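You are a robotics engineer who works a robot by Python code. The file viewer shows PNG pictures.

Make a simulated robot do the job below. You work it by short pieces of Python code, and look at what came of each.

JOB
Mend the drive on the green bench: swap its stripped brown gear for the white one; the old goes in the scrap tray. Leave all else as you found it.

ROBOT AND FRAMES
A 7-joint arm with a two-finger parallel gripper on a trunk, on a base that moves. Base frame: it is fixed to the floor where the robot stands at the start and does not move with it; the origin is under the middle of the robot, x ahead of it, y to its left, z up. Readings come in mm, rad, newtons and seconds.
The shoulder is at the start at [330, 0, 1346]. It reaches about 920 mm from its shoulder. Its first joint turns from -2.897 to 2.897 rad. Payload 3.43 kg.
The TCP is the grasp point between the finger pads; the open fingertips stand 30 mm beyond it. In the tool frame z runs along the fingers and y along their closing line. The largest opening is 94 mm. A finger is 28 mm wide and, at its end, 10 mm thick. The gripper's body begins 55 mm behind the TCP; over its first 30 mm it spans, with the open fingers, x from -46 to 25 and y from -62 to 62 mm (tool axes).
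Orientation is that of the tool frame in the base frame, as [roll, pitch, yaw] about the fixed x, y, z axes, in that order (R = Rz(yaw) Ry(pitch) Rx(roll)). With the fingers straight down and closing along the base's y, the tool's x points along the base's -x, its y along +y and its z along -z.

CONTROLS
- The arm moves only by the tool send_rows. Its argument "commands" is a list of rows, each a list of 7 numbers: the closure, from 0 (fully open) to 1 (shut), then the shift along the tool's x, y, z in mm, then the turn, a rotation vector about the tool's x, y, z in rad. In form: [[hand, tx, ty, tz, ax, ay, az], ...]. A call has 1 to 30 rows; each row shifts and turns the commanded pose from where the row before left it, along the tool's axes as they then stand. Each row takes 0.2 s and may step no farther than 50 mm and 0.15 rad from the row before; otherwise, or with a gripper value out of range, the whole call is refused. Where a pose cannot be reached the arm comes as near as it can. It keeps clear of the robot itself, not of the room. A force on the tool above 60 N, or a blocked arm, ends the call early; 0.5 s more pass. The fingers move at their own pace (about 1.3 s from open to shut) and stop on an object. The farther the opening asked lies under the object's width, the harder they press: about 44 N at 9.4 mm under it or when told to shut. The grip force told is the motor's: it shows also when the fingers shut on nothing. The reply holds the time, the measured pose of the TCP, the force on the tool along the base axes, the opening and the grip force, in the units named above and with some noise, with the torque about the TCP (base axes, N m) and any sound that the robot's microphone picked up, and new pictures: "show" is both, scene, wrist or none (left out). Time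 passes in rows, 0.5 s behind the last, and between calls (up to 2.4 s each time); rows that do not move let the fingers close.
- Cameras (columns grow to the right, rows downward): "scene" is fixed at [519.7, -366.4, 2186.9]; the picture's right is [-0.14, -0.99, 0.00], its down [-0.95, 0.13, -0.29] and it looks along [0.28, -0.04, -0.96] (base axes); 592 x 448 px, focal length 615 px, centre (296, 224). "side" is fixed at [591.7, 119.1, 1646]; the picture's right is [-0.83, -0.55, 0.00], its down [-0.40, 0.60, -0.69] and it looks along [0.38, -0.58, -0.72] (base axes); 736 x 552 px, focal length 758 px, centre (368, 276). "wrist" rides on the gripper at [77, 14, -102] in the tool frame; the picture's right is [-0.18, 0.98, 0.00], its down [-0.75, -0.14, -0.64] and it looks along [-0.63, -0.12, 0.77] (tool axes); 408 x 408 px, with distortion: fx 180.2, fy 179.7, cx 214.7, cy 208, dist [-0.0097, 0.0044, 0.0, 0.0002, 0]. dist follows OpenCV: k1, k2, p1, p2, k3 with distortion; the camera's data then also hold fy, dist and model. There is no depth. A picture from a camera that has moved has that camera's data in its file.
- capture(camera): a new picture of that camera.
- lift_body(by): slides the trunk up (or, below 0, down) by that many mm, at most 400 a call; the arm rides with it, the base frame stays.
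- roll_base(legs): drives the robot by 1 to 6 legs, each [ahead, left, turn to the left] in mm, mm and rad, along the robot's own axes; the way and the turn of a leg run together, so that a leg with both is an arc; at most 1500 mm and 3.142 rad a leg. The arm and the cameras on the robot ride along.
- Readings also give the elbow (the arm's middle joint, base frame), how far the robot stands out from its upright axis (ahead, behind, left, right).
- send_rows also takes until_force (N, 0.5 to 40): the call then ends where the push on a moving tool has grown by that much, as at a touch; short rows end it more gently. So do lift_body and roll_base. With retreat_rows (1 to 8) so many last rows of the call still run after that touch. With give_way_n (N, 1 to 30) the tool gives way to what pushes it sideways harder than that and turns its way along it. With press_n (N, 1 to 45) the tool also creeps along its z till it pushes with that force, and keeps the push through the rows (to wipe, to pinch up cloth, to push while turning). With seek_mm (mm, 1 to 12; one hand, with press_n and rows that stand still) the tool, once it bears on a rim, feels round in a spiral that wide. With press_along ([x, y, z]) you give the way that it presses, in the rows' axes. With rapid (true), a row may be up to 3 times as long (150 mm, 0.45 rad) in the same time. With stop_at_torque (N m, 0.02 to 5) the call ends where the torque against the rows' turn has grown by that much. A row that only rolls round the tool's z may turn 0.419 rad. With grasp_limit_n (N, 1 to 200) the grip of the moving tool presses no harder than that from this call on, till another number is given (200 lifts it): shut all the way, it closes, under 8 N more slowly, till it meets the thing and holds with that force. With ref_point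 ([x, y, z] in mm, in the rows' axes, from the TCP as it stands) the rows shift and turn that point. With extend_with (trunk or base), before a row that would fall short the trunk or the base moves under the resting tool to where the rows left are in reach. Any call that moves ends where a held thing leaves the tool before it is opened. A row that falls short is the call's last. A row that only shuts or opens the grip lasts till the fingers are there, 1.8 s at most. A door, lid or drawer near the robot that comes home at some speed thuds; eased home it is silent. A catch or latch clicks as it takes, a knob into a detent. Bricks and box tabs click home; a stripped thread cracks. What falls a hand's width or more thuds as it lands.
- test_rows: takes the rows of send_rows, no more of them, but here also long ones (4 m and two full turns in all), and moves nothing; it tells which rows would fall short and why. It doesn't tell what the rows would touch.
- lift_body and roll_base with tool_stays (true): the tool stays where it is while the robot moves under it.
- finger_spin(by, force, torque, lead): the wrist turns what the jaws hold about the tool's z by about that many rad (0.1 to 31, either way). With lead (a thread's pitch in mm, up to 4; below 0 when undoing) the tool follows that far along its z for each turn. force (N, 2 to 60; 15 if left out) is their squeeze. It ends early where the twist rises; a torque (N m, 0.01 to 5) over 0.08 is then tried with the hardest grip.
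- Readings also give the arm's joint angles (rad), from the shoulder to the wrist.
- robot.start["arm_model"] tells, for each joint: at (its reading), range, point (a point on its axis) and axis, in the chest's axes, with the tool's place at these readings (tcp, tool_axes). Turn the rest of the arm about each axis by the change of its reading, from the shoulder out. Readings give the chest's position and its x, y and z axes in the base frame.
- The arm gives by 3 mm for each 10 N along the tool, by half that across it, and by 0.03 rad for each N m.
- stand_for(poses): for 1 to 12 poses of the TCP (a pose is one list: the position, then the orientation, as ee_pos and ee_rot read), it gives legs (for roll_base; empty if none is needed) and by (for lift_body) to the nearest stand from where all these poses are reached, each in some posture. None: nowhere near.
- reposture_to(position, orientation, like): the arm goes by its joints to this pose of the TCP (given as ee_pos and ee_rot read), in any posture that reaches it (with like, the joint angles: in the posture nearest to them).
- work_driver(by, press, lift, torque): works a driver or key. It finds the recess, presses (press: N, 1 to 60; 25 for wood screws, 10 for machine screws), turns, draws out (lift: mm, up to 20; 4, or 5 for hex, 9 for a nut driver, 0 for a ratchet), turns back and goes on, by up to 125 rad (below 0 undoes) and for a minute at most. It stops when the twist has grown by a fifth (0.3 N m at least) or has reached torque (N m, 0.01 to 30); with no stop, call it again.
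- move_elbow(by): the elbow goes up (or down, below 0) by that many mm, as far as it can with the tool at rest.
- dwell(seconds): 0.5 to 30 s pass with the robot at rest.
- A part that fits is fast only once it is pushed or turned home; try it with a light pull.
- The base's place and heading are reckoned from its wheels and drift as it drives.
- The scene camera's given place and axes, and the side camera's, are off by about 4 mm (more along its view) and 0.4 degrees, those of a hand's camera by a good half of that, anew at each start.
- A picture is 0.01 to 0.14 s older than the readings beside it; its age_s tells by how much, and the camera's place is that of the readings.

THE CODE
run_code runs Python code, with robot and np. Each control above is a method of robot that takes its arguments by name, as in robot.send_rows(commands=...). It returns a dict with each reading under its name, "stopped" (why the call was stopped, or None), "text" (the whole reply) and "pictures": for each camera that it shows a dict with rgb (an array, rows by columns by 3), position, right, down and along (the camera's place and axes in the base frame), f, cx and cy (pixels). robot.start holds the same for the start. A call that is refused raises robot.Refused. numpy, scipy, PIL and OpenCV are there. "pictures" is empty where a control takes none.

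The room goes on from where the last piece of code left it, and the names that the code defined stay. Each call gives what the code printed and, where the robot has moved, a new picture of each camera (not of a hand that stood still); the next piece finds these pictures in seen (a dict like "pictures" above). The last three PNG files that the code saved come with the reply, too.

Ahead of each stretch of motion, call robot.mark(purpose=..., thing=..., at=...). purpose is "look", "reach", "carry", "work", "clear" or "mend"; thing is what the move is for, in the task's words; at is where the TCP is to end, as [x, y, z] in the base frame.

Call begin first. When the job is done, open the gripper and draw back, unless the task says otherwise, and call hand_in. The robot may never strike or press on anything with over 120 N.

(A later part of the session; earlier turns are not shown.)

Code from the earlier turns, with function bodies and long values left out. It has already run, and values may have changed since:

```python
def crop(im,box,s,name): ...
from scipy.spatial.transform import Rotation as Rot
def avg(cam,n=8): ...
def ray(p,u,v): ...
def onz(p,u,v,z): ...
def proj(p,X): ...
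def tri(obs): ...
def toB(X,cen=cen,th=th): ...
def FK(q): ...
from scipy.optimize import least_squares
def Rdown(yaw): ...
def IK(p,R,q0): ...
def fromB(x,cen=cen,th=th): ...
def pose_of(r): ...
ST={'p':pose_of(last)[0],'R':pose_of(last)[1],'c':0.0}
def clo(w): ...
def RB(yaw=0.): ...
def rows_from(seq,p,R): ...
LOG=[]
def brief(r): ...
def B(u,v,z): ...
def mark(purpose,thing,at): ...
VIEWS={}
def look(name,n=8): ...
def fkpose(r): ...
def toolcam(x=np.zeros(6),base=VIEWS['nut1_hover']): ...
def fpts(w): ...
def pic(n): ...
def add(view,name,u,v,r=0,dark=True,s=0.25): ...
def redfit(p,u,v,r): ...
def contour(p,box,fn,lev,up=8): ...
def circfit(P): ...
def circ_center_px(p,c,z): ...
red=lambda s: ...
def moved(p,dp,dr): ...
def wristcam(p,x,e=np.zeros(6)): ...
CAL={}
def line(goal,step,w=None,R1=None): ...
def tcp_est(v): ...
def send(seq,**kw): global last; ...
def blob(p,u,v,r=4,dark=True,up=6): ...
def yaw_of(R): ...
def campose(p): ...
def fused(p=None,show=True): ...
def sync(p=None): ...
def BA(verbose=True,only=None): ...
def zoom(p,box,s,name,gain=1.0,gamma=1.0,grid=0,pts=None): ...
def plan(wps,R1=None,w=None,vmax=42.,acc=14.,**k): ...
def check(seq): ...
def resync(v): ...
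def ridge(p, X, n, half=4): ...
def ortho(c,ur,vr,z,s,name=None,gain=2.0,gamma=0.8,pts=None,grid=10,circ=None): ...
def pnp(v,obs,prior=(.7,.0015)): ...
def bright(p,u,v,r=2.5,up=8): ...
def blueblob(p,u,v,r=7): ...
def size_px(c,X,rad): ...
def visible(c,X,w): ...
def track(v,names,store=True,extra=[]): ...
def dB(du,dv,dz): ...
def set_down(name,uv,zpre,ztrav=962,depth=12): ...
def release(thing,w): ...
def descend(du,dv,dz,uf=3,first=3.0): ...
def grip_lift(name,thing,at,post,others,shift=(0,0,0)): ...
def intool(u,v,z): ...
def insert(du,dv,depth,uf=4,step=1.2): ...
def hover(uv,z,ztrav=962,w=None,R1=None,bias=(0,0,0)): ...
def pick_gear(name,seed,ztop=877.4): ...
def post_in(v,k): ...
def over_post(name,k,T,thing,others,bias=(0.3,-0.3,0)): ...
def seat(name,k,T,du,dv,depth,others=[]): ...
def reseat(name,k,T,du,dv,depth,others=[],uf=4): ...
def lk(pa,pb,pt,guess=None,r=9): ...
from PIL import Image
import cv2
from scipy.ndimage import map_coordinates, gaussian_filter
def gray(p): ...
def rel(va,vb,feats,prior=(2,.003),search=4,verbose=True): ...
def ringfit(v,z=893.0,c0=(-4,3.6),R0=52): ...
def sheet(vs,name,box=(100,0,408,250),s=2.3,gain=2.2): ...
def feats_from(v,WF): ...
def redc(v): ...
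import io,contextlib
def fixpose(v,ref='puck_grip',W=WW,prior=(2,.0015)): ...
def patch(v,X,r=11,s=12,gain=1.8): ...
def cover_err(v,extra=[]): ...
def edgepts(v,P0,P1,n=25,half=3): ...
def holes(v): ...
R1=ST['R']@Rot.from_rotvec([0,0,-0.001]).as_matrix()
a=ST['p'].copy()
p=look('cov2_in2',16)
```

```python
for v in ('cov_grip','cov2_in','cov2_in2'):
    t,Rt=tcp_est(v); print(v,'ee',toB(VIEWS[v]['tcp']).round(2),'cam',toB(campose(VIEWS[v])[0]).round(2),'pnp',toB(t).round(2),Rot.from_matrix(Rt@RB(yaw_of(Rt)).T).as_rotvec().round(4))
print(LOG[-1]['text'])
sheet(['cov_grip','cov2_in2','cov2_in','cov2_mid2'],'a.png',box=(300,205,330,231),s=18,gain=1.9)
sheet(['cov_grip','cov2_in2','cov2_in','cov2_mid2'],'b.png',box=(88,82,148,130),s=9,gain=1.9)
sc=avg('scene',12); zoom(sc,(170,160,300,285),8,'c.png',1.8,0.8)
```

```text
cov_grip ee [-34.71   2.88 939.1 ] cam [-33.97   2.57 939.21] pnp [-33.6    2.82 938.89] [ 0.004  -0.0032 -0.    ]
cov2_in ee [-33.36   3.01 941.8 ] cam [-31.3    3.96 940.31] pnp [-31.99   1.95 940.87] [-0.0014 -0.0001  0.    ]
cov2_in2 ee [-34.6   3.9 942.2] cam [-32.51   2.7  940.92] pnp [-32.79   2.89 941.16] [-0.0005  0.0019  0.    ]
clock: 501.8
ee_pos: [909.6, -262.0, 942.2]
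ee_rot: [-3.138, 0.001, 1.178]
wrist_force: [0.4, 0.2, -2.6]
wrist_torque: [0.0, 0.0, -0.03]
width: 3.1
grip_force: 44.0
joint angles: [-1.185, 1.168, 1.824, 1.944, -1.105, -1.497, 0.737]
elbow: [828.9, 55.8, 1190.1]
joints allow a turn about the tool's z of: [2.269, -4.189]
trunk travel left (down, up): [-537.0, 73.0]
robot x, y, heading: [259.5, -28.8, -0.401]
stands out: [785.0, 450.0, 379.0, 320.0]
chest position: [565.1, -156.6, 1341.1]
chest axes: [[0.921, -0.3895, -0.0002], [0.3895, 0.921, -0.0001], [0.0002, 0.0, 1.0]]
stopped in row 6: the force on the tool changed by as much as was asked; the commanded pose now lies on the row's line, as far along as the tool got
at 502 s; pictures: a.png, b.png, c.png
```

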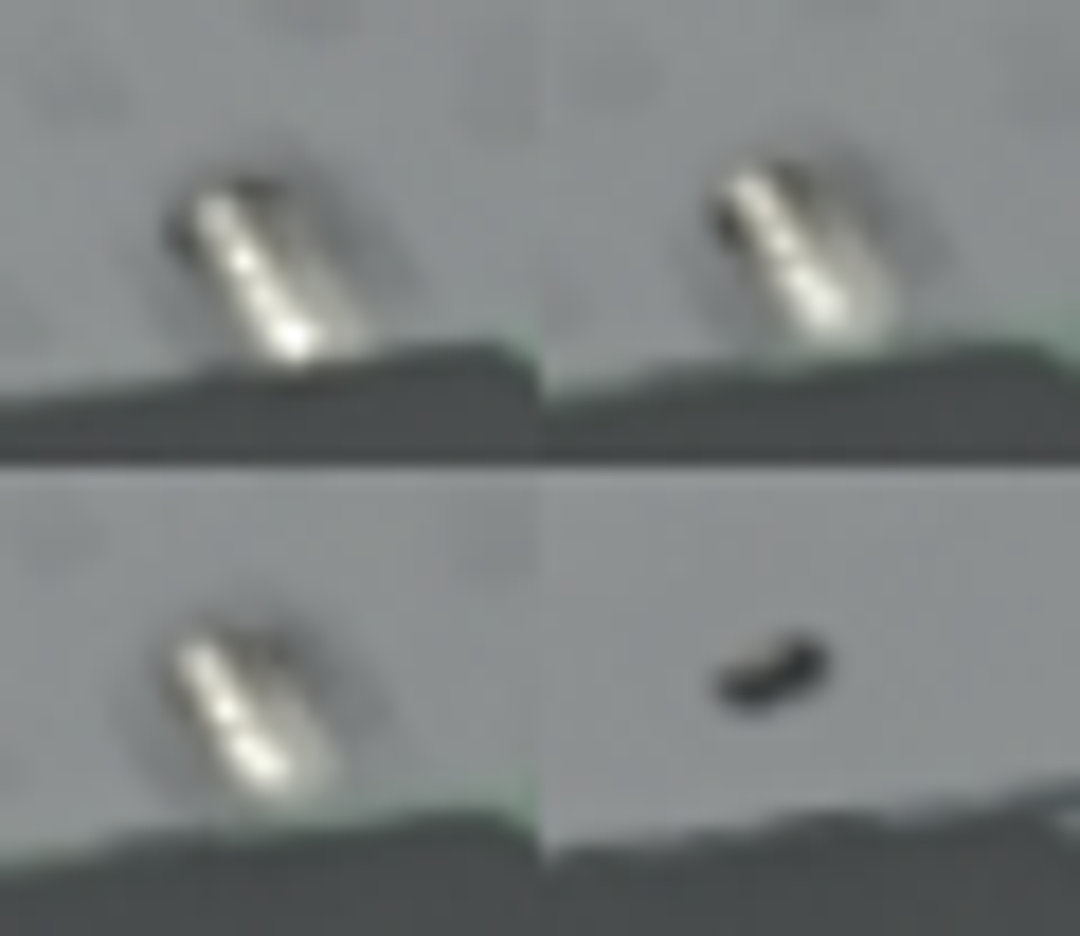

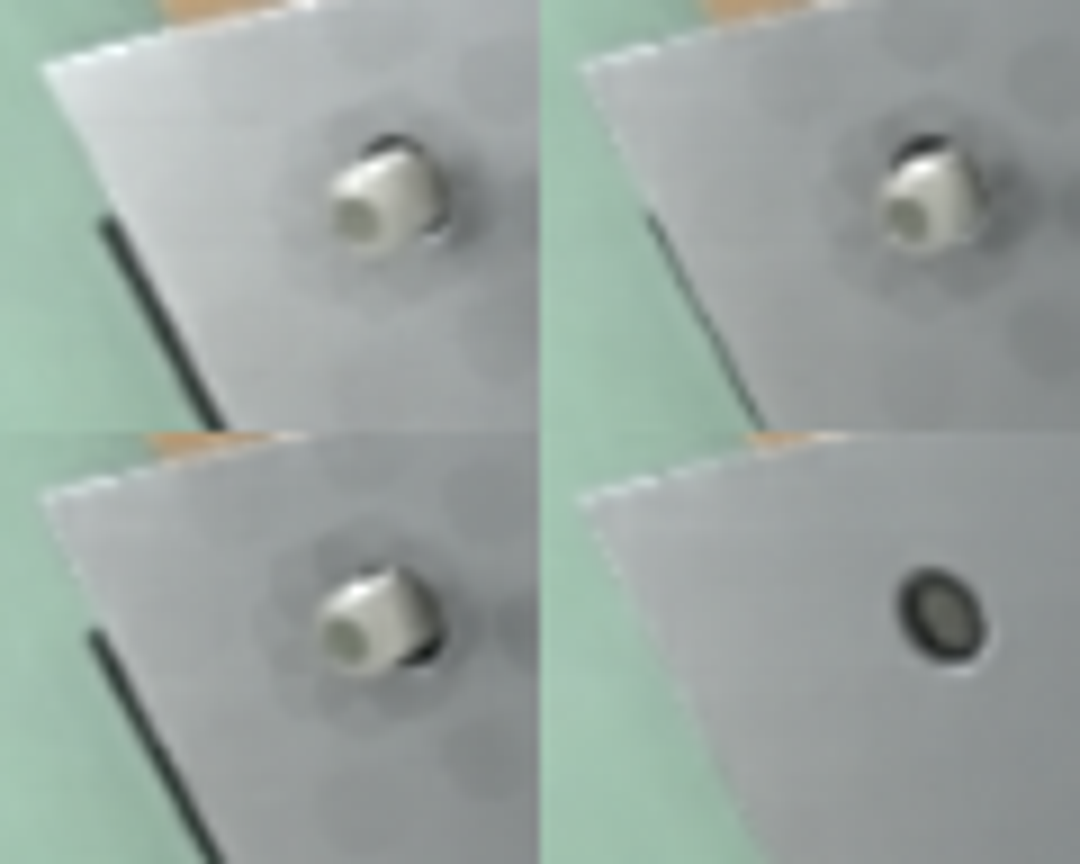

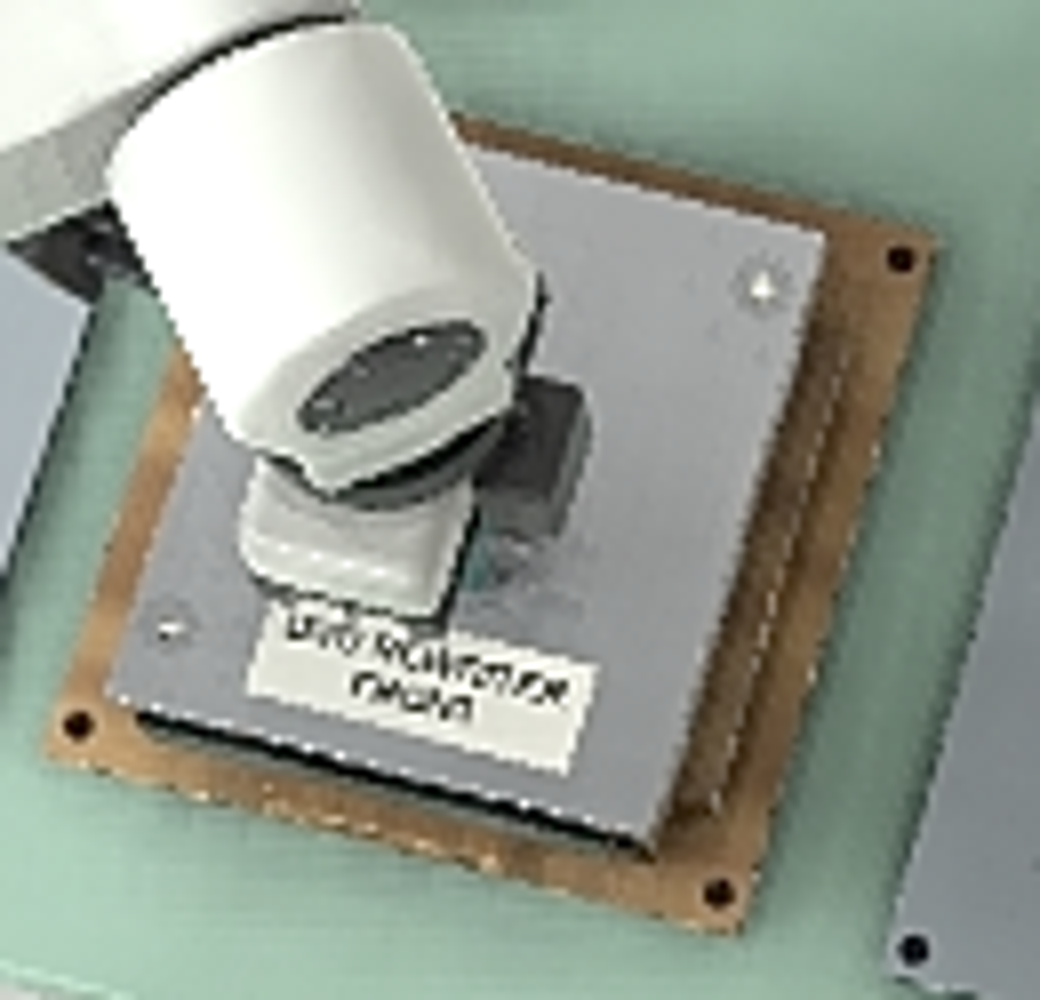

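```python
def circfit(v,chan,z,c0,R0,angs,span=2.0,sign=-1,frame='w'):
    p=VIEWS[v]; c=CAL['C'][v]; im=np.asarray(p['rgb'],float)
    A={'red':im[...,0]-0.5*(im[...,1]+im[...,2]),'g':im[...,1],'r':im[...,0],'b':im[...,2]}[chan]
    pts=[]
    for an in np.radians(angs):
        rr=np.arange(R0-span,R0+span,0.05)
        W=np.array([B(c0[0]+r_*np.cos(an),c0[1]+r_*np.sin(an),z) for r_ in rr]); Q=proj(c,W)-.5
        s=map_coordinates(A,[Q[:,1],Q[:,0]],order=3); gq=sign*np.gradient(s); gq=np.clip(gq-0.5*gq.max(),0,None)
        r_=(gq*rr).sum()/gq.sum(); pts.append((c0[0]+r_*np.cos(an),c0[1]+r_*np.sin(an)))
    P=np.array(pts); s=least_squares(lambda x:np.hypot(P[:,0]-x[0],P[:,1]-x[1])-x[2],[*c0,R0],loss='cauchy',f_scale=.15)
    return s.x.round(2),np.median(np.abs(s.fun)).round(2)
ANG=np.arange(-140,130,5)
for v in ('cov_lift','cov2_near','cov2_mid','cov_grip','cov2_in','cov2_in2'):
    t,Rt=tcp_est(v); zc_=t[2]-31; c0=toB(t)[:2]+[29.7,1.0]
    h_=circfit(v,'b',zc_,c0,17,ANG,sign=1); print(v,'hole',h_,'rel tcp',(h_[0][:2]-toB(t)[:2]).round(2),'z',round(zc_,2))
for v in ('cov_low','cov_grip','cov2_in','cov2_in2'):
    print(v,'clamp top',circfit(v,'r',908,(-3.8,3.8),15.6,np.arange(-140,130,5),span=1.6))
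for v in ('puck_low','puck_grip','puck2_rel'):
    with contextlib.redirect_stdout(io.StringIO()):
        if v!='puck_grip': fixpose(v)
    print(v,'clamp top',circfit(v,'red',908,(-3.8,3.8),15.6,np.arange(-180,1,5) if v!='puck_grip' else np.arange(-150,-30,5),span=1.8))
```

```text
cov_lift hole (array([-6.13,  6.27, 17.27]), np.float64(0.07)) rel tcp [28.93  2.15] z 921.61
cov2_near hole (array([-5.08,  4.53, 17.42]), np.float64(0.07)) rel tcp [28.9   1.99] z 925.69
cov2_mid hole (array([-4.9 ,  4.87, 17.38]), np.float64(0.06)) rel tcp [28.9   2.07] z 922.61
cov_grip hole (array([-4.81,  4.23, 18.  ]), np.float64(0.1)) rel tcp [28.79  1.41] z 907.89
cov2_in hole (array([-3.03,  3.89, 17.54]), np.float64(0.11)) rel tcp [28.96  1.94] z 909.87
cov2_in2 hole (array([-3.9,  4.7, 17.7]), np.float64(0.1)) rel tcp [28.89  1.81] z 910.16
code132:9: RuntimeWarning: invalid value encountered in scalar divide
  r_=(gq*rr).sum()/gq.sum(); pts.append((c0[0]+r_*np.cos(an),c0[1]+r_*np.sin(an)))
Traceback (most recent call last):
  File "code132", line 17, in <module>
    print(v,'clamp top',circfit(v,'r',908,(-3.8,3.8),15.6,np.arange(-140,130,5),span=1.6))
                        ~~~~~~~^^^^^^^^^^^^^^^^^^^^^^^^^^^^^^^^^^^^^^^^^^^^^^^^^^^^^^^^^^
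  File "code132", line 10, in circfit
    P=np.array(pts); s=least_squares(lambda x:np.hypot(P[:,0]-x[0],P[:,1]-x[1])-x[2],[*c0,R0],loss='cauchy',f_scale=.15)
                       ~~~~~~~~~~~~~^^^^^^^^^^^^^^^^^^^^^^^^^^^^^^^^^^^^^^^^^^^^^^^^^^^^^^^^^^^^^^^^^^^^^^^^^^^^^^^^^^^^
ValueError: Residuals are not finite in the initial point.
at 502 s; pictures: none, as the robot has not moved
```

```python
def circfit(v,chan,z,c0,R0,angs,span=2.0,sign=-1):
    p=VIEWS[v]; c=CAL['C'][v]; im=np.asarray(p['rgb'],float)
    A={'red':im[...,0]-0.5*(im[...,1]+im[...,2]),'g':im[...,1],'r':im[...,0],'b':im[...,2]}[chan]
    pts=[]
    for an in np.radians(angs):
        rr=np.arange(R0-span,R0+span,0.05)
        W=np.array([B(c0[0]+r_*np.cos(an),c0[1]+r_*np.sin(an),z) for r_ in rr]); Q=proj(c,W)-.5
        s=map_coordinates(A,[Q[:,1],Q[:,0]],order=3); gq=sign*np.gradient(s)
        if gq.max()<=0: continue
        gq=np.clip(gq-0.5*gq.max(),0,None)
        r_=(gq*rr).sum()/gq.sum(); pts.append((c0[0]+r_*np.cos(an),c0[1]+r_*np.sin(an)))
    P=np.array(pts); s=least_squares(lambda x:np.hypot(P[:,0]-x[0],P[:,1]-x[1])-x[2],[*c0,R0],loss='cauchy',f_scale=.15)
    return s.x.round(2),np.median(np.abs(s.fun)).round(2)
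for v in ('cov_grip','cov2_in','cov2_in2'):
    print(v,'clamp top',circfit(v,'r',908,(-4,4.2),15.8,np.arange(-140,130,5),span=1.8))
for v in ('puck_low','puck_grip','puck2_in','puck2_rel'):
    with contextlib.redirect_stdout(io.StringIO()):
        if v!='puck_grip': fixpose(v)
    print(v,'clamp top',circfit(v,'red',908,(-4,4.2),15.8,np.arange(-180,1,5) if v in('puck_low','puck2_rel') else np.arange(-170,-30,5),span=2))
def over(v,circles,box=(222,140,282,195),s=16):
    c=CAL['C'][v]; im=np.asarray(VIEWS[v]['rgb'],float)[box[1]:box[3],box[0]:box[2]]; im=(np.clip(im/255*2,0,1)**0.8*255).astype(np.uint8); im=cv2.resize(im,None,fx=s,fy=s,interpolation=cv2.INTER_CUBIC)
    for (u_,v_,z_,R_),col in circles:
        P=np.array([B(u_+R_*np.cos(a_),v_+R_*np.sin(a_),z_) for a_ in np.linspace(0,2*np.pi,80)]); Q=((proj(c,P)-box[:2])*s).astype(np.int32); cv2.polylines(im,[Q.reshape(-1,1,2)],True,col,1)
    return im
Image.fromarray(np.hstack([over('cov_grip',[((-4.7,4.87,907.9,17.3),(0,255,0)),((-4.7,4.6,908,16),(0,255,255))]),over('cov2_in2',[((-3.9,4.9,910.16,17.3),(0,255,0)),((-3.9,4.4,908,16),(0,255,255))])])).save('a.png')
```

```text
cov_grip clamp top (array([-4.46,  3.69, 15.8 ]), np.float64(0.14))
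cov2_in clamp top (array([-3.29,  2.68, 15.85]), np.float64(0.15))
cov2_in2 clamp top (array([-3.21,  2.69, 15.82]), np.float64(0.15))
puck_low clamp top (array([-4.78,  3.65, 15.9 ]), np.float64(0.06))
puck_grip clamp top (array([-4.25,  3.29, 16.05]), np.float64(0.06))
puck2_in clamp top (array([-3.27,  3.67, 15.72]), np.float64(0.04))
puck2_rel clamp top (array([-3.52,  3.31, 16.16]), np.float64(0.05))
at 502 s; pictures: a.png
```

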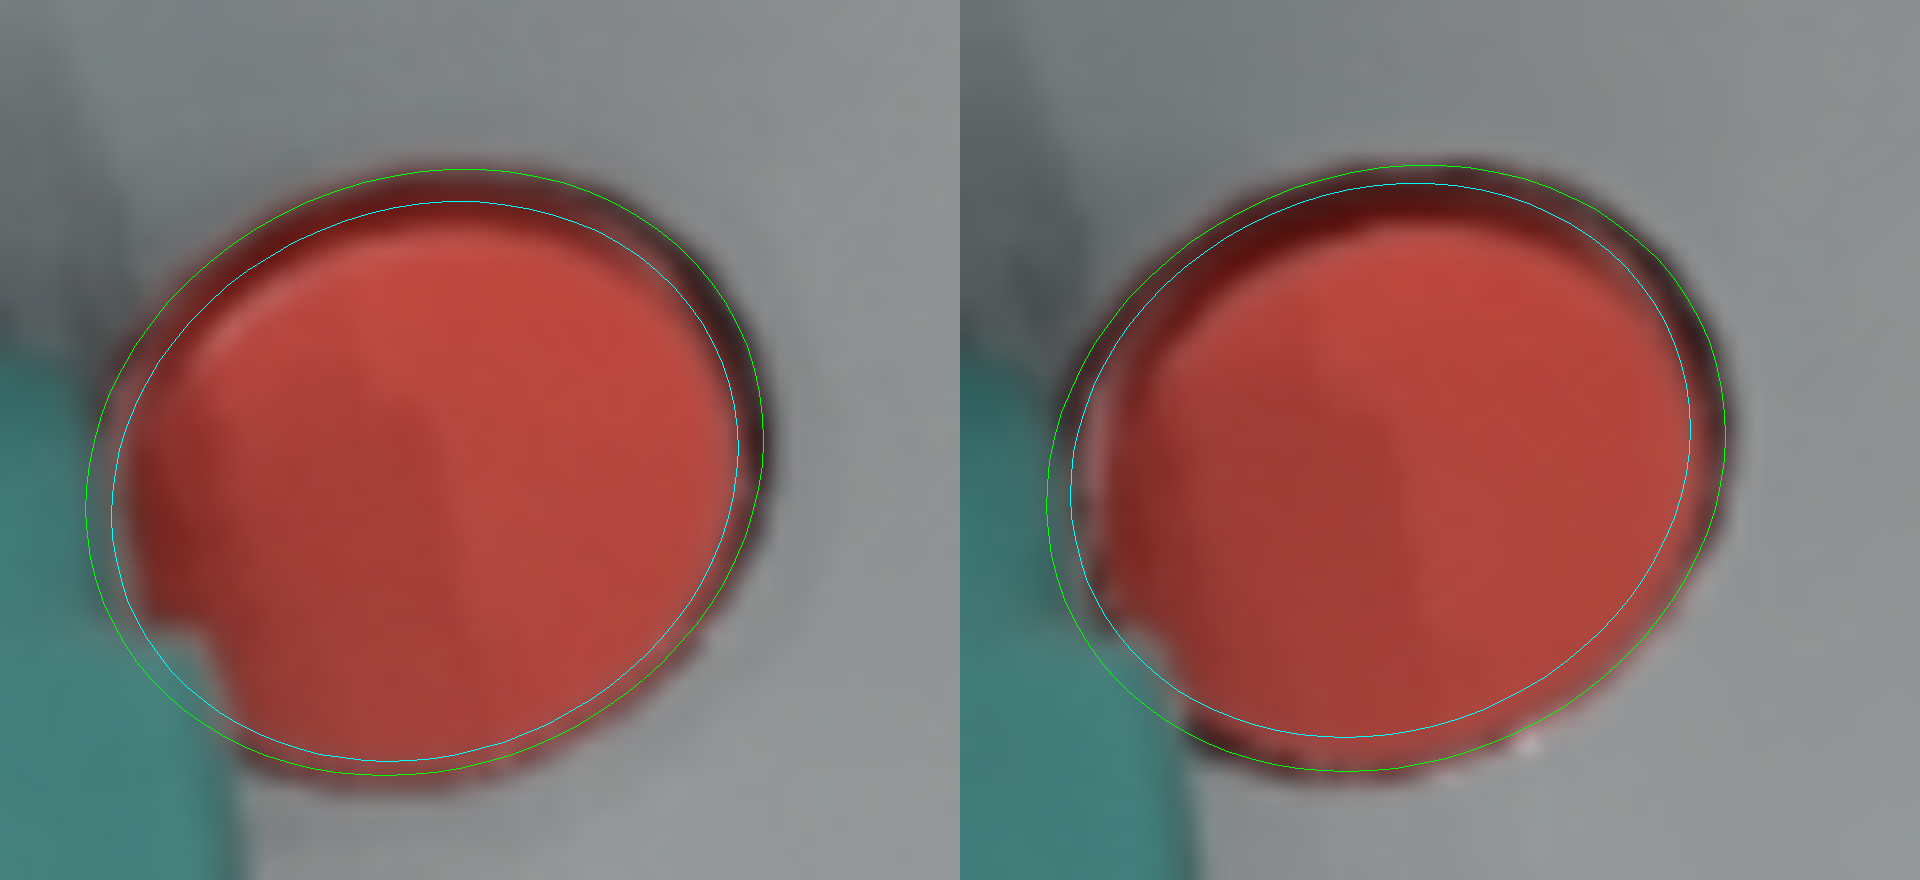

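```python
for v in ('cov_lift','cov2_near','cov2_mid','cov2_mid2','cov_grip','cov2_in','cov2_in2'):
    print(v,'far arc',circfit(v,'red',908,(-4,3.4),15.9,np.arange(-150,10,4),span=2.2))
Image.fromarray(np.vstack([np.hstack([over(v,[((-4.4,3.7,908,16),(0,255,255))],s=8) for v in ('cov_lift','cov_grip','cov_low')]),np.hstack([over(v,[((-3.55,3.6,908,16),(0,255,255))],s=8) for v in ('cov2_mid','cov2_mid2','cov2_in')])])).save('a.png')
vs=('cov_grip','cov2_in','cov2_in2')
Image.fromarray(np.vstack([np.hstack([patch(v,S_+(dB(0.85,-0.1,0) if v!='cov_grip' else 0),s=16) for v in vs]) for S_ in (B(-75.7,67.65,917.5),B(56.9,-59.8,917.5))])).save('b.png')
for r_ in LOG[-4:]: print(r_['clock'],r_['wrist_force'],r_['wrist_torque'],[l for l in r_['text'].split('\n') if 'sound' in l or 'hear' in l])
```

```text
cov_lift far arc (array([-4.77,  3.1 , 15.76]), np.float64(0.07))
cov2_near far arc (array([-3.21,  2.19, 15.59]), np.float64(0.07))
cov2_mid far arc (array([-3.21,  2.26, 15.66]), np.float64(0.03))
cov2_mid2 far arc (array([-3.46,  2.63, 16.03]), np.float64(0.05))
cov_grip far arc (array([-4.58,  3.33, 15.95]), np.float64(0.02))
cov2_in far arc (array([-3.37,  2.3 , 15.96]), np.float64(0.03))
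cov2_in2 far arc (array([-3.32,  2.61, 16.2 ]), np.float64(0.04))
496.1 [0.3, -0.1, -1.2] [0.05, 0.05, -0.01] []
496.9 [0.4, 1.1, -2.4] [0.01, 0.03, -0.03] []
500.1 [-0.5, 0.1, -1.4] [0.02, 0.04, 0.0] []
501.8 [0.4, 0.2, -2.6] [0.0, 0.0, -0.03] []
at 502 s; pictures: a.png, b.png
```

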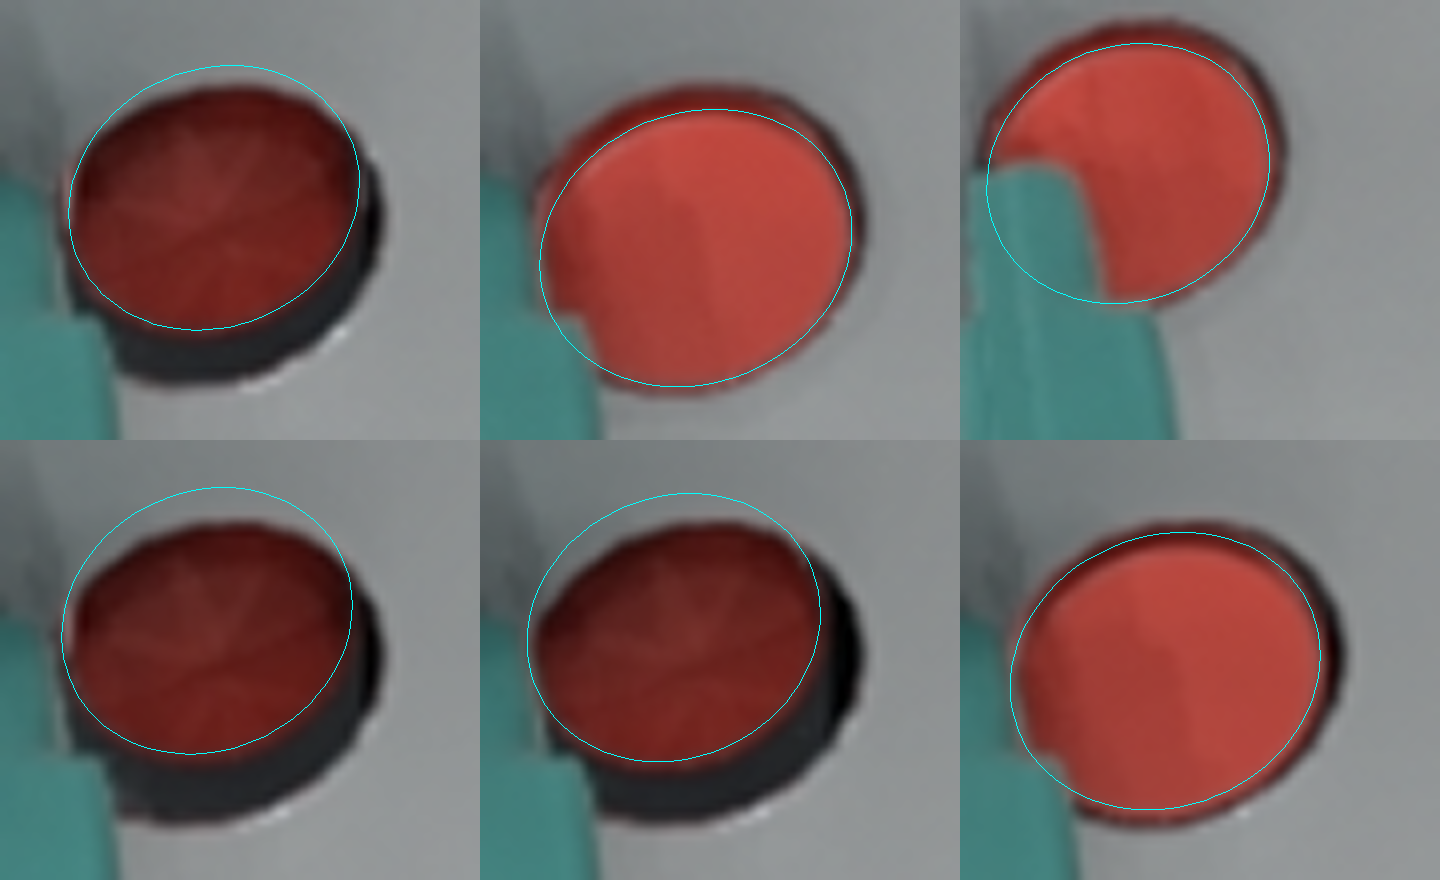

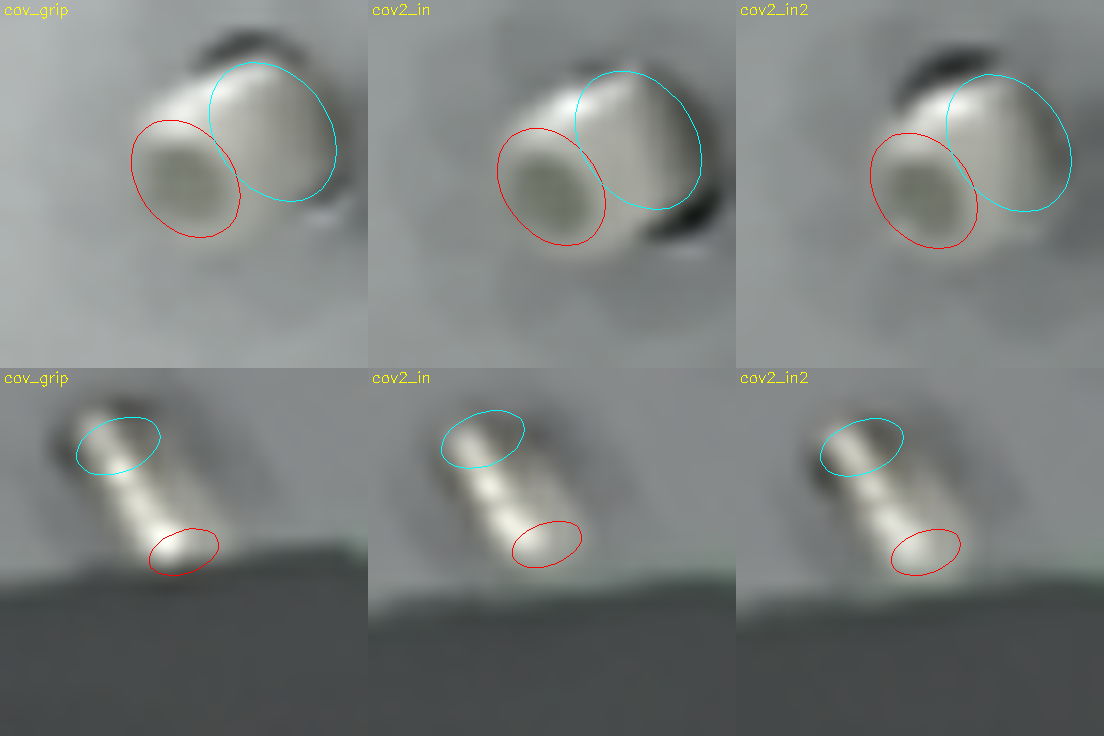

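```python
a=ST['p'].copy(); g=a+dB(0.3,-0.45,0)
r=send([(g,ST['R'],1.0)]*12,press_n=10)
print(r['text'])
p=look('cov2_press',16); holes('cov2_press')
sheet(['cov_grip','cov2_press'],'a.png',box=(300,205,330,231),s=18,gain=1.9)
sheet(['cov_grip','cov2_press'],'b.png',box=(222,140,282,195),s=9,gain=1.9)
```

```text
t 504.3 B [-34.52   3.72 942.  ] rot [ 0.0018  0.0015 -1.5677] cmd-meas [ 2.77 -1.22  0.1 ] w 3.1 g 43.9 F [-0.8, 0.4, 8.7] T [0.21, -0.1, 0.02] stopped None
    mean force: [-1.38, 0.1, 8.86]
    joints allow a turn about the tool's z of: [2.269, -4.189]
clock: 504.3
ee_pos: [909.6, -262.2, 942.0]
ee_rot: [-3.141, -0.002, 1.176]
wrist_force: [-0.8, 0.4, 8.7]
mean force: [-1.38, 0.1, 8.86]
wrist_torque: [0.21, -0.1, 0.02]
width: 3.1
grip_force: 43.9
joint angles: [-1.182, 1.168, 1.826, 1.944, -1.101, -1.499, 0.733]
elbow: [827.8, 55.7, 1183.3]
joints allow a turn about the tool's z of: [2.269, -4.189]
trunk travel left (down, up): [-537.0, 73.0]
robot x, y, heading: [259.5, -28.8, -0.401]
stands out: [785.0, 450.0, 379.0, 320.0]
chest position: [564.8, -156.5, 1341.2]
chest axes: [[0.921, -0.3895, 0.0], [0.3895, 0.921, -0.0001], [0.0, 0.0001, 1.0]]
slip px [ 0.02 -0.09] to go near [ 0.   -0.42 -1.9 ] far [ 0.57 -0.38 -2.08] yaw 0.0023 tcp [-32.97   2.74 940.87] cmd [-31.75   2.5  942.1 ]
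at 504 s; pictures: scene, wrist, side, a.png, b.png
```

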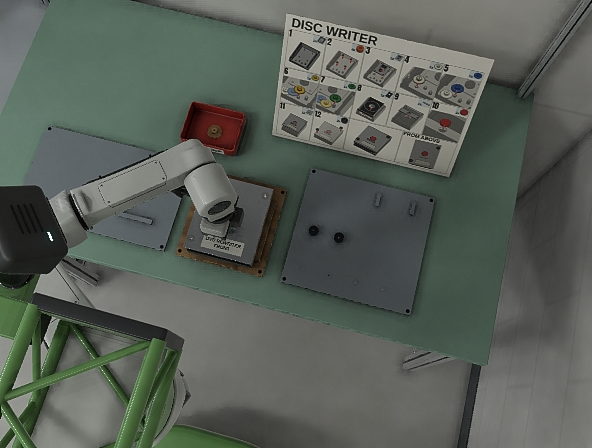

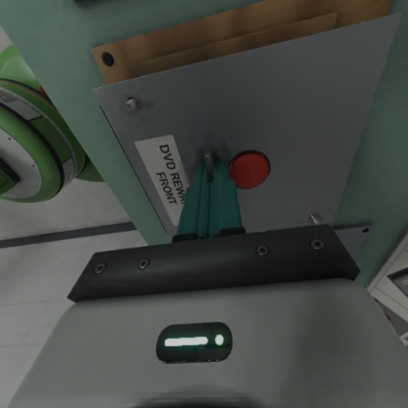

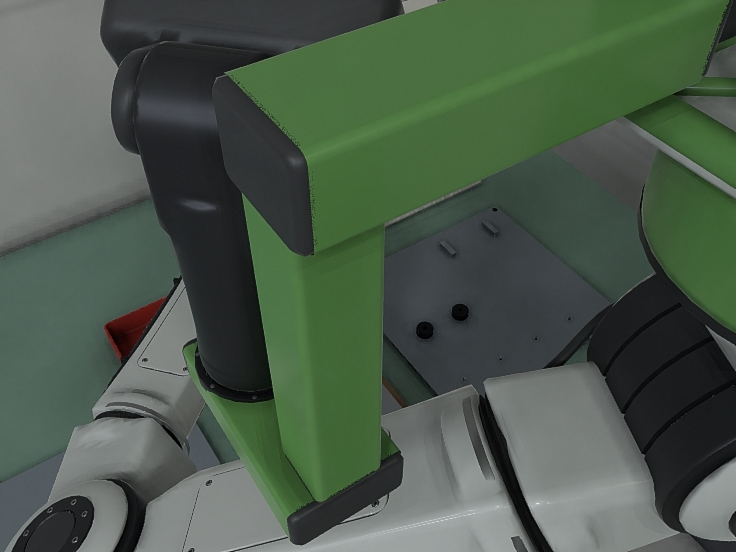

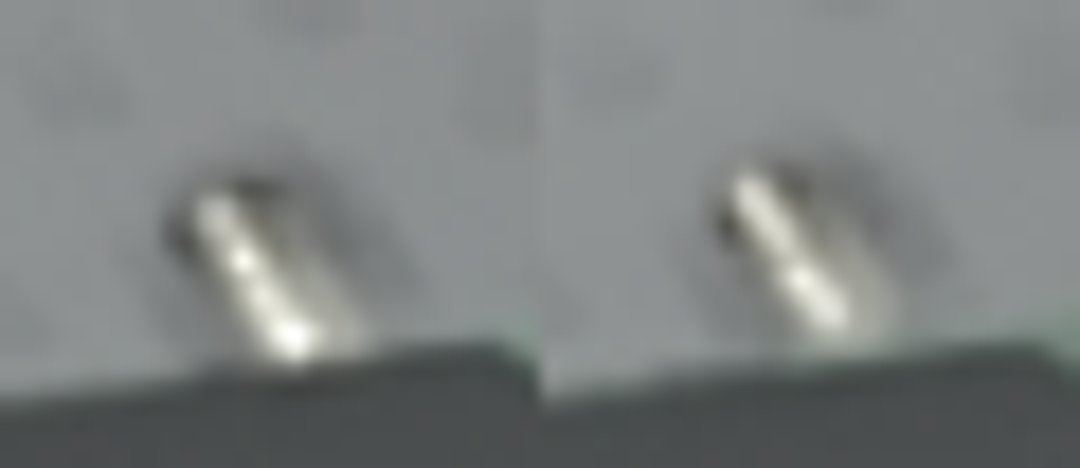

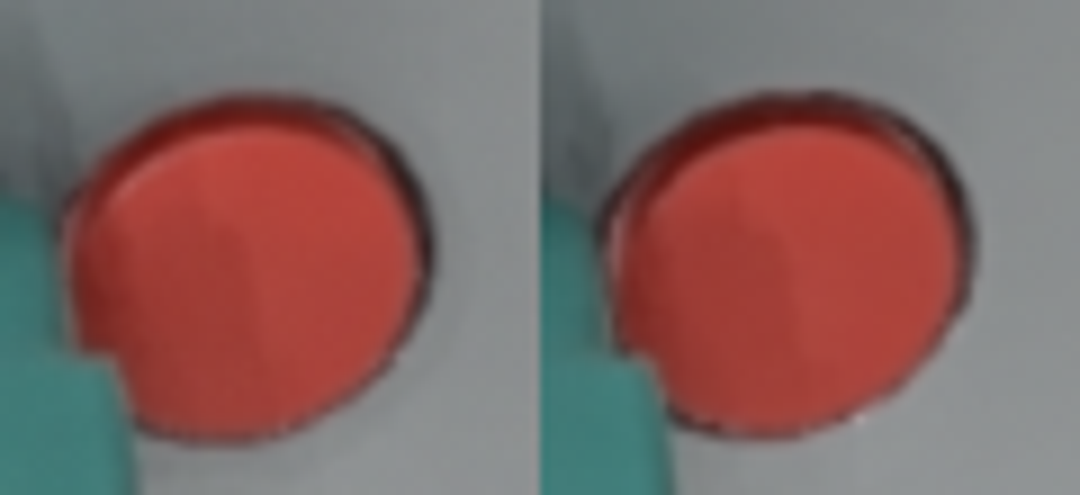

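```python
def patch2(v,X,r=16,s=11,gain=4.0):
    c=CAL['C'][v]; q=proj(c,X)-.5; x0,y0=int(round(q[0]))-r,int(round(q[1]))-r
    IM=np.pad(np.asarray(VIEWS[v]['rgb'],float),((40,40),(40,40),(0,0)))
    im=IM[y0+40:y0+40+2*r+1,x0+40:x0+40+2*r+1]; im=(np.clip(im/255*gain,0,1)**0.6*255).astype(np.uint8)
    im=cv2.resize(im,None,fx=s,fy=s,interpolation=cv2.INTER_CUBIC)
    for z_,col in ((917.5,(255,0,0)),(908,(0,255,255)),(906,(0,255,0)),(898,(255,255,0))):
        Q=((proj(c,np.r_[X[:2],z_])-[x0,y0])*s).astype(int); cv2.circle(im,(int(Q[0]),int(Q[1])),2,col,-1)
    cv2.putText(im,v,(3,14),cv2.FONT_HERSHEY_SIMPLEX,0.5,(255,255,0),1); return im
N_=B(-75.7,67.65,906); F_=B(56.9,-59.8,906)
Image.fromarray(np.vstack([np.hstack([patch2(v,N_) for v in ('br_grip','puck_grip','br_low','puck_lift')]),np.hstack([patch2(v,F_,r=11,s=16)[:363,:363] for v in ('tr_low','green2_near','yel2_near','green_low')])])).save('a.png')
for r_ in LOG:
    P_=toB(r_['ee_pos'])
    if -38<P_[0]<-30 and 0<P_[1]<8 and P_[2]<965 and r_['clock']<400: print(r_['clock'],P_.round(1),r_['width'],r_['wrist_force'],r_['wrist_torque'],r_['stopped'],[l for l in r_['text'].split('\n') if 'sound' in l or 'hear' in l or 'click' in l])
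print(list(VIEWS))
```

```text
270.6 [-32.1   5.6 959.1] 18.0 [-0.5, -0.5, -1.2] [0.0, 0.0, 0.0] None []
275.2 [-34.7   2.9 939.1] 3.4 [1.2, -1.3, 4.3] [-0.01, 0.01, -0.12] None []
276.8 [-37.    3.4 952.6] 3.1 [0.6, 0.9, -1.3] [0.04, 0.04, -0.01] None []
['w1', 'nut1_hover', 'nut1_low', 'nut1_touch', 'nut1_grip', 'nut1_spun', 'nut1_spun2', 'nut1_carry', 'nut1_down', 'nut2_low', 'nut2_grip', 'nut2_off', 'nut2_down', 'cov_low', 'cov_grip', 'cov_lift', 'cov_over', 'cov_down', 'cov_released', 'puck_low', 'puck_grip', 'puck_lift', 'puck_over', 'puck_down', 'br_low', 'br_grip', 'br_lift', 'br_over', 'br_down', 'tr_low', 'tr_grip', 'tr_lift', 'tr_over', 'tr_down', 'tr_released', 'green_hover', 'green_low', 'green_grip', 'green_grip2', 'green_lift', 'green_down', 'green_released', 'yel_low', 'yel_pre', 'yel_grip', 'yel_lift', 'yel_down', 'yel_released', 'blue_low', 'blue_pre', 'blue_grip', 'blue_lift', 'blue_down', 'blue_released', 'brown_low', 'brown_pre', 'brown_grip', 'brown_lift', 'brown_down', 'white_low', 'white_pre', 'white_grip', 'white_over', 'white_near', 'white_in', 'white_released', 'blue2_low', 'blue2_grip', 'blue2_near', 'blue2_in', 'blue3_in', 'yel2_low', 'yel2_grip', 'yel2_near', 'yel2_in', 'green2_low', 'green2_grip', 'green2_near', 'green2_in', 'green2_rel', 'tr2_low', 'tr2_pre', 'tr2_grip', 'tr2_near', 'tr2_mid', 'tr2_in', 'tr2_home', 'tr2_rel', 'br2_low', 'br2_pre', 'br2_grip', 'br2_near', 'br2_mid', 'br2_in', 'br2_rel', 'puck2_low', 'puck2_pre', 'puck2_grip', 'puck2_near', 'puck2_in', 'puck2_rel', 'cov2_low', 'cov2_pre', 'cov2_grip', 'cov2_near', '_tmp', 'cov2_mid', 'cov2_mid2', 'cov2_in', 'cov2_in2', 'cov2_press']
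at 504 s; pictures: a.png
```

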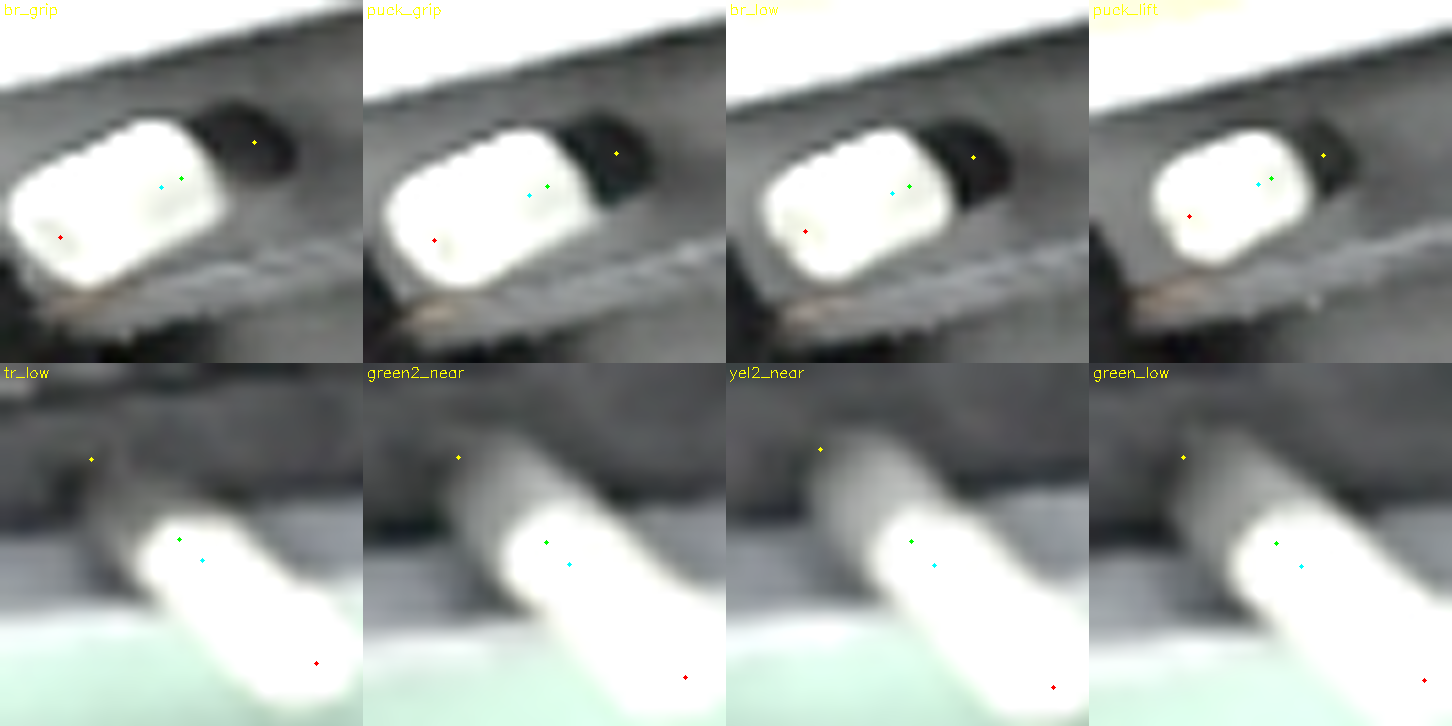

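```python
c_=robot.capture(camera='wrist'); print(c_.keys()); print(c_['text'][:600])
rs=[robot.dwell(seconds=0.5) for i in range(4)] if 'wrist_torque' not in c_ or c_['wrist_torque'] is None else [robot.capture(camera='wrist') for i in range(30)]
F_m=np.mean([q['wrist_force'] for q in rs],0); T_m=np.mean([q['wrist_torque'] for q in rs],0); print(len(rs),F_m,T_m,np.std([q['wrist_torque'] for q in rs],0))
Ub,Vb=dB(1,0,0),dB(0,1,0)
Fc=F_m+[0,0,2.0]; Tc=T_m-[0.018,0.04,0]
print('CoP rel TCP (u,v) mm',1000*(-0.032*(Fc@Ub)-Tc@Vb)/Fc[2],1000*(Tc@Ub-0.032*(Fc@Vb))/Fc[2])
for v in ('cov_grip','cov2_in','cov2_in2','cov2_press'):
    t,Rt=tcp_est(v); e_=Rot.from_matrix(Rt@RB(yaw_of(Rt)).T).as_rotvec(); print(v,toB(t).round(2),'tilt about u,v',round(e_@Ub,4),round(e_@Vb,4),'yaw',round(yaw_of(Rt),4))
for v in ('cov_grip','cov2_near','cov2_in2','cov2_press'):
    print(v,'left edge',[np.median(edgepts(v,a_,b_)).round(2) for a_,b_ in (((125,80.3),(170,69.3)),((300,38),(360,23.3)))],'back',[np.median(edgepts(v,a_,b_)).round(2) for a_,b_ in (((394,35),(383,69)),((355,155),(340,202)))],'front',[np.median(edgepts(v,a_,b_)).round(2) for a_,b_ in (((96,95),(101,104)),)])
sd=avg('side',12); zoom(sd,(360,370,440,460),11,'a.png',2.5,0.8)
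sheet(['nut1_hover','nut2_low','w1','cov_low'],'b.png',box=(0,0,408,250),s=1.9,gain=1.7)
```

```text
dict_keys(['stopped', 'text', 'taken', 'pictures'])
taken
4 [-0.75   0.225  5.5  ] [ 0.11 -0.03  0.  ] [0.07       0.02915476 0.04301163]
CoP rel TCP (u,v) mm 7.172508602424458 15.28006138415965
cov_grip [-33.6    2.82 938.89] tilt about u,v 0.0049 -0.0014 yaw -1.5631
cov2_in [-31.99   1.95 940.87] tilt about u,v -0.0012 -0.0006 yaw -1.5673
cov2_in2 [-32.79   2.89 941.16] tilt about u,v -0.0012 0.0016 yaw -1.5672
cov2_press [-32.97   2.74 940.87] tilt about u,v 0.0037 -0.0015 yaw -1.5674
cov_grip left edge [np.float64(-0.27), np.float64(0.33)] back [np.float64(0.76), np.float64(1.06)] front [np.float64(1.06)]
cov2_near left edge [np.float64(-0.62), np.float64(-1.01)] back [np.float64(0.57), np.float64(1.07)] front [np.float64(0.97)]
cov2_in2 left edge [np.float64(-0.69), np.float64(-1.04)] back [np.float64(0.9), np.float64(1.16)] front [np.float64(1.76)]
cov2_press left edge [np.float64(-0.66), np.float64(-1.05)] back [np.float64(0.57), np.float64(0.8)] front [np.float64(1.32)]
at 506 s; pictures: scene, wrist, side, a.png, b.png
```

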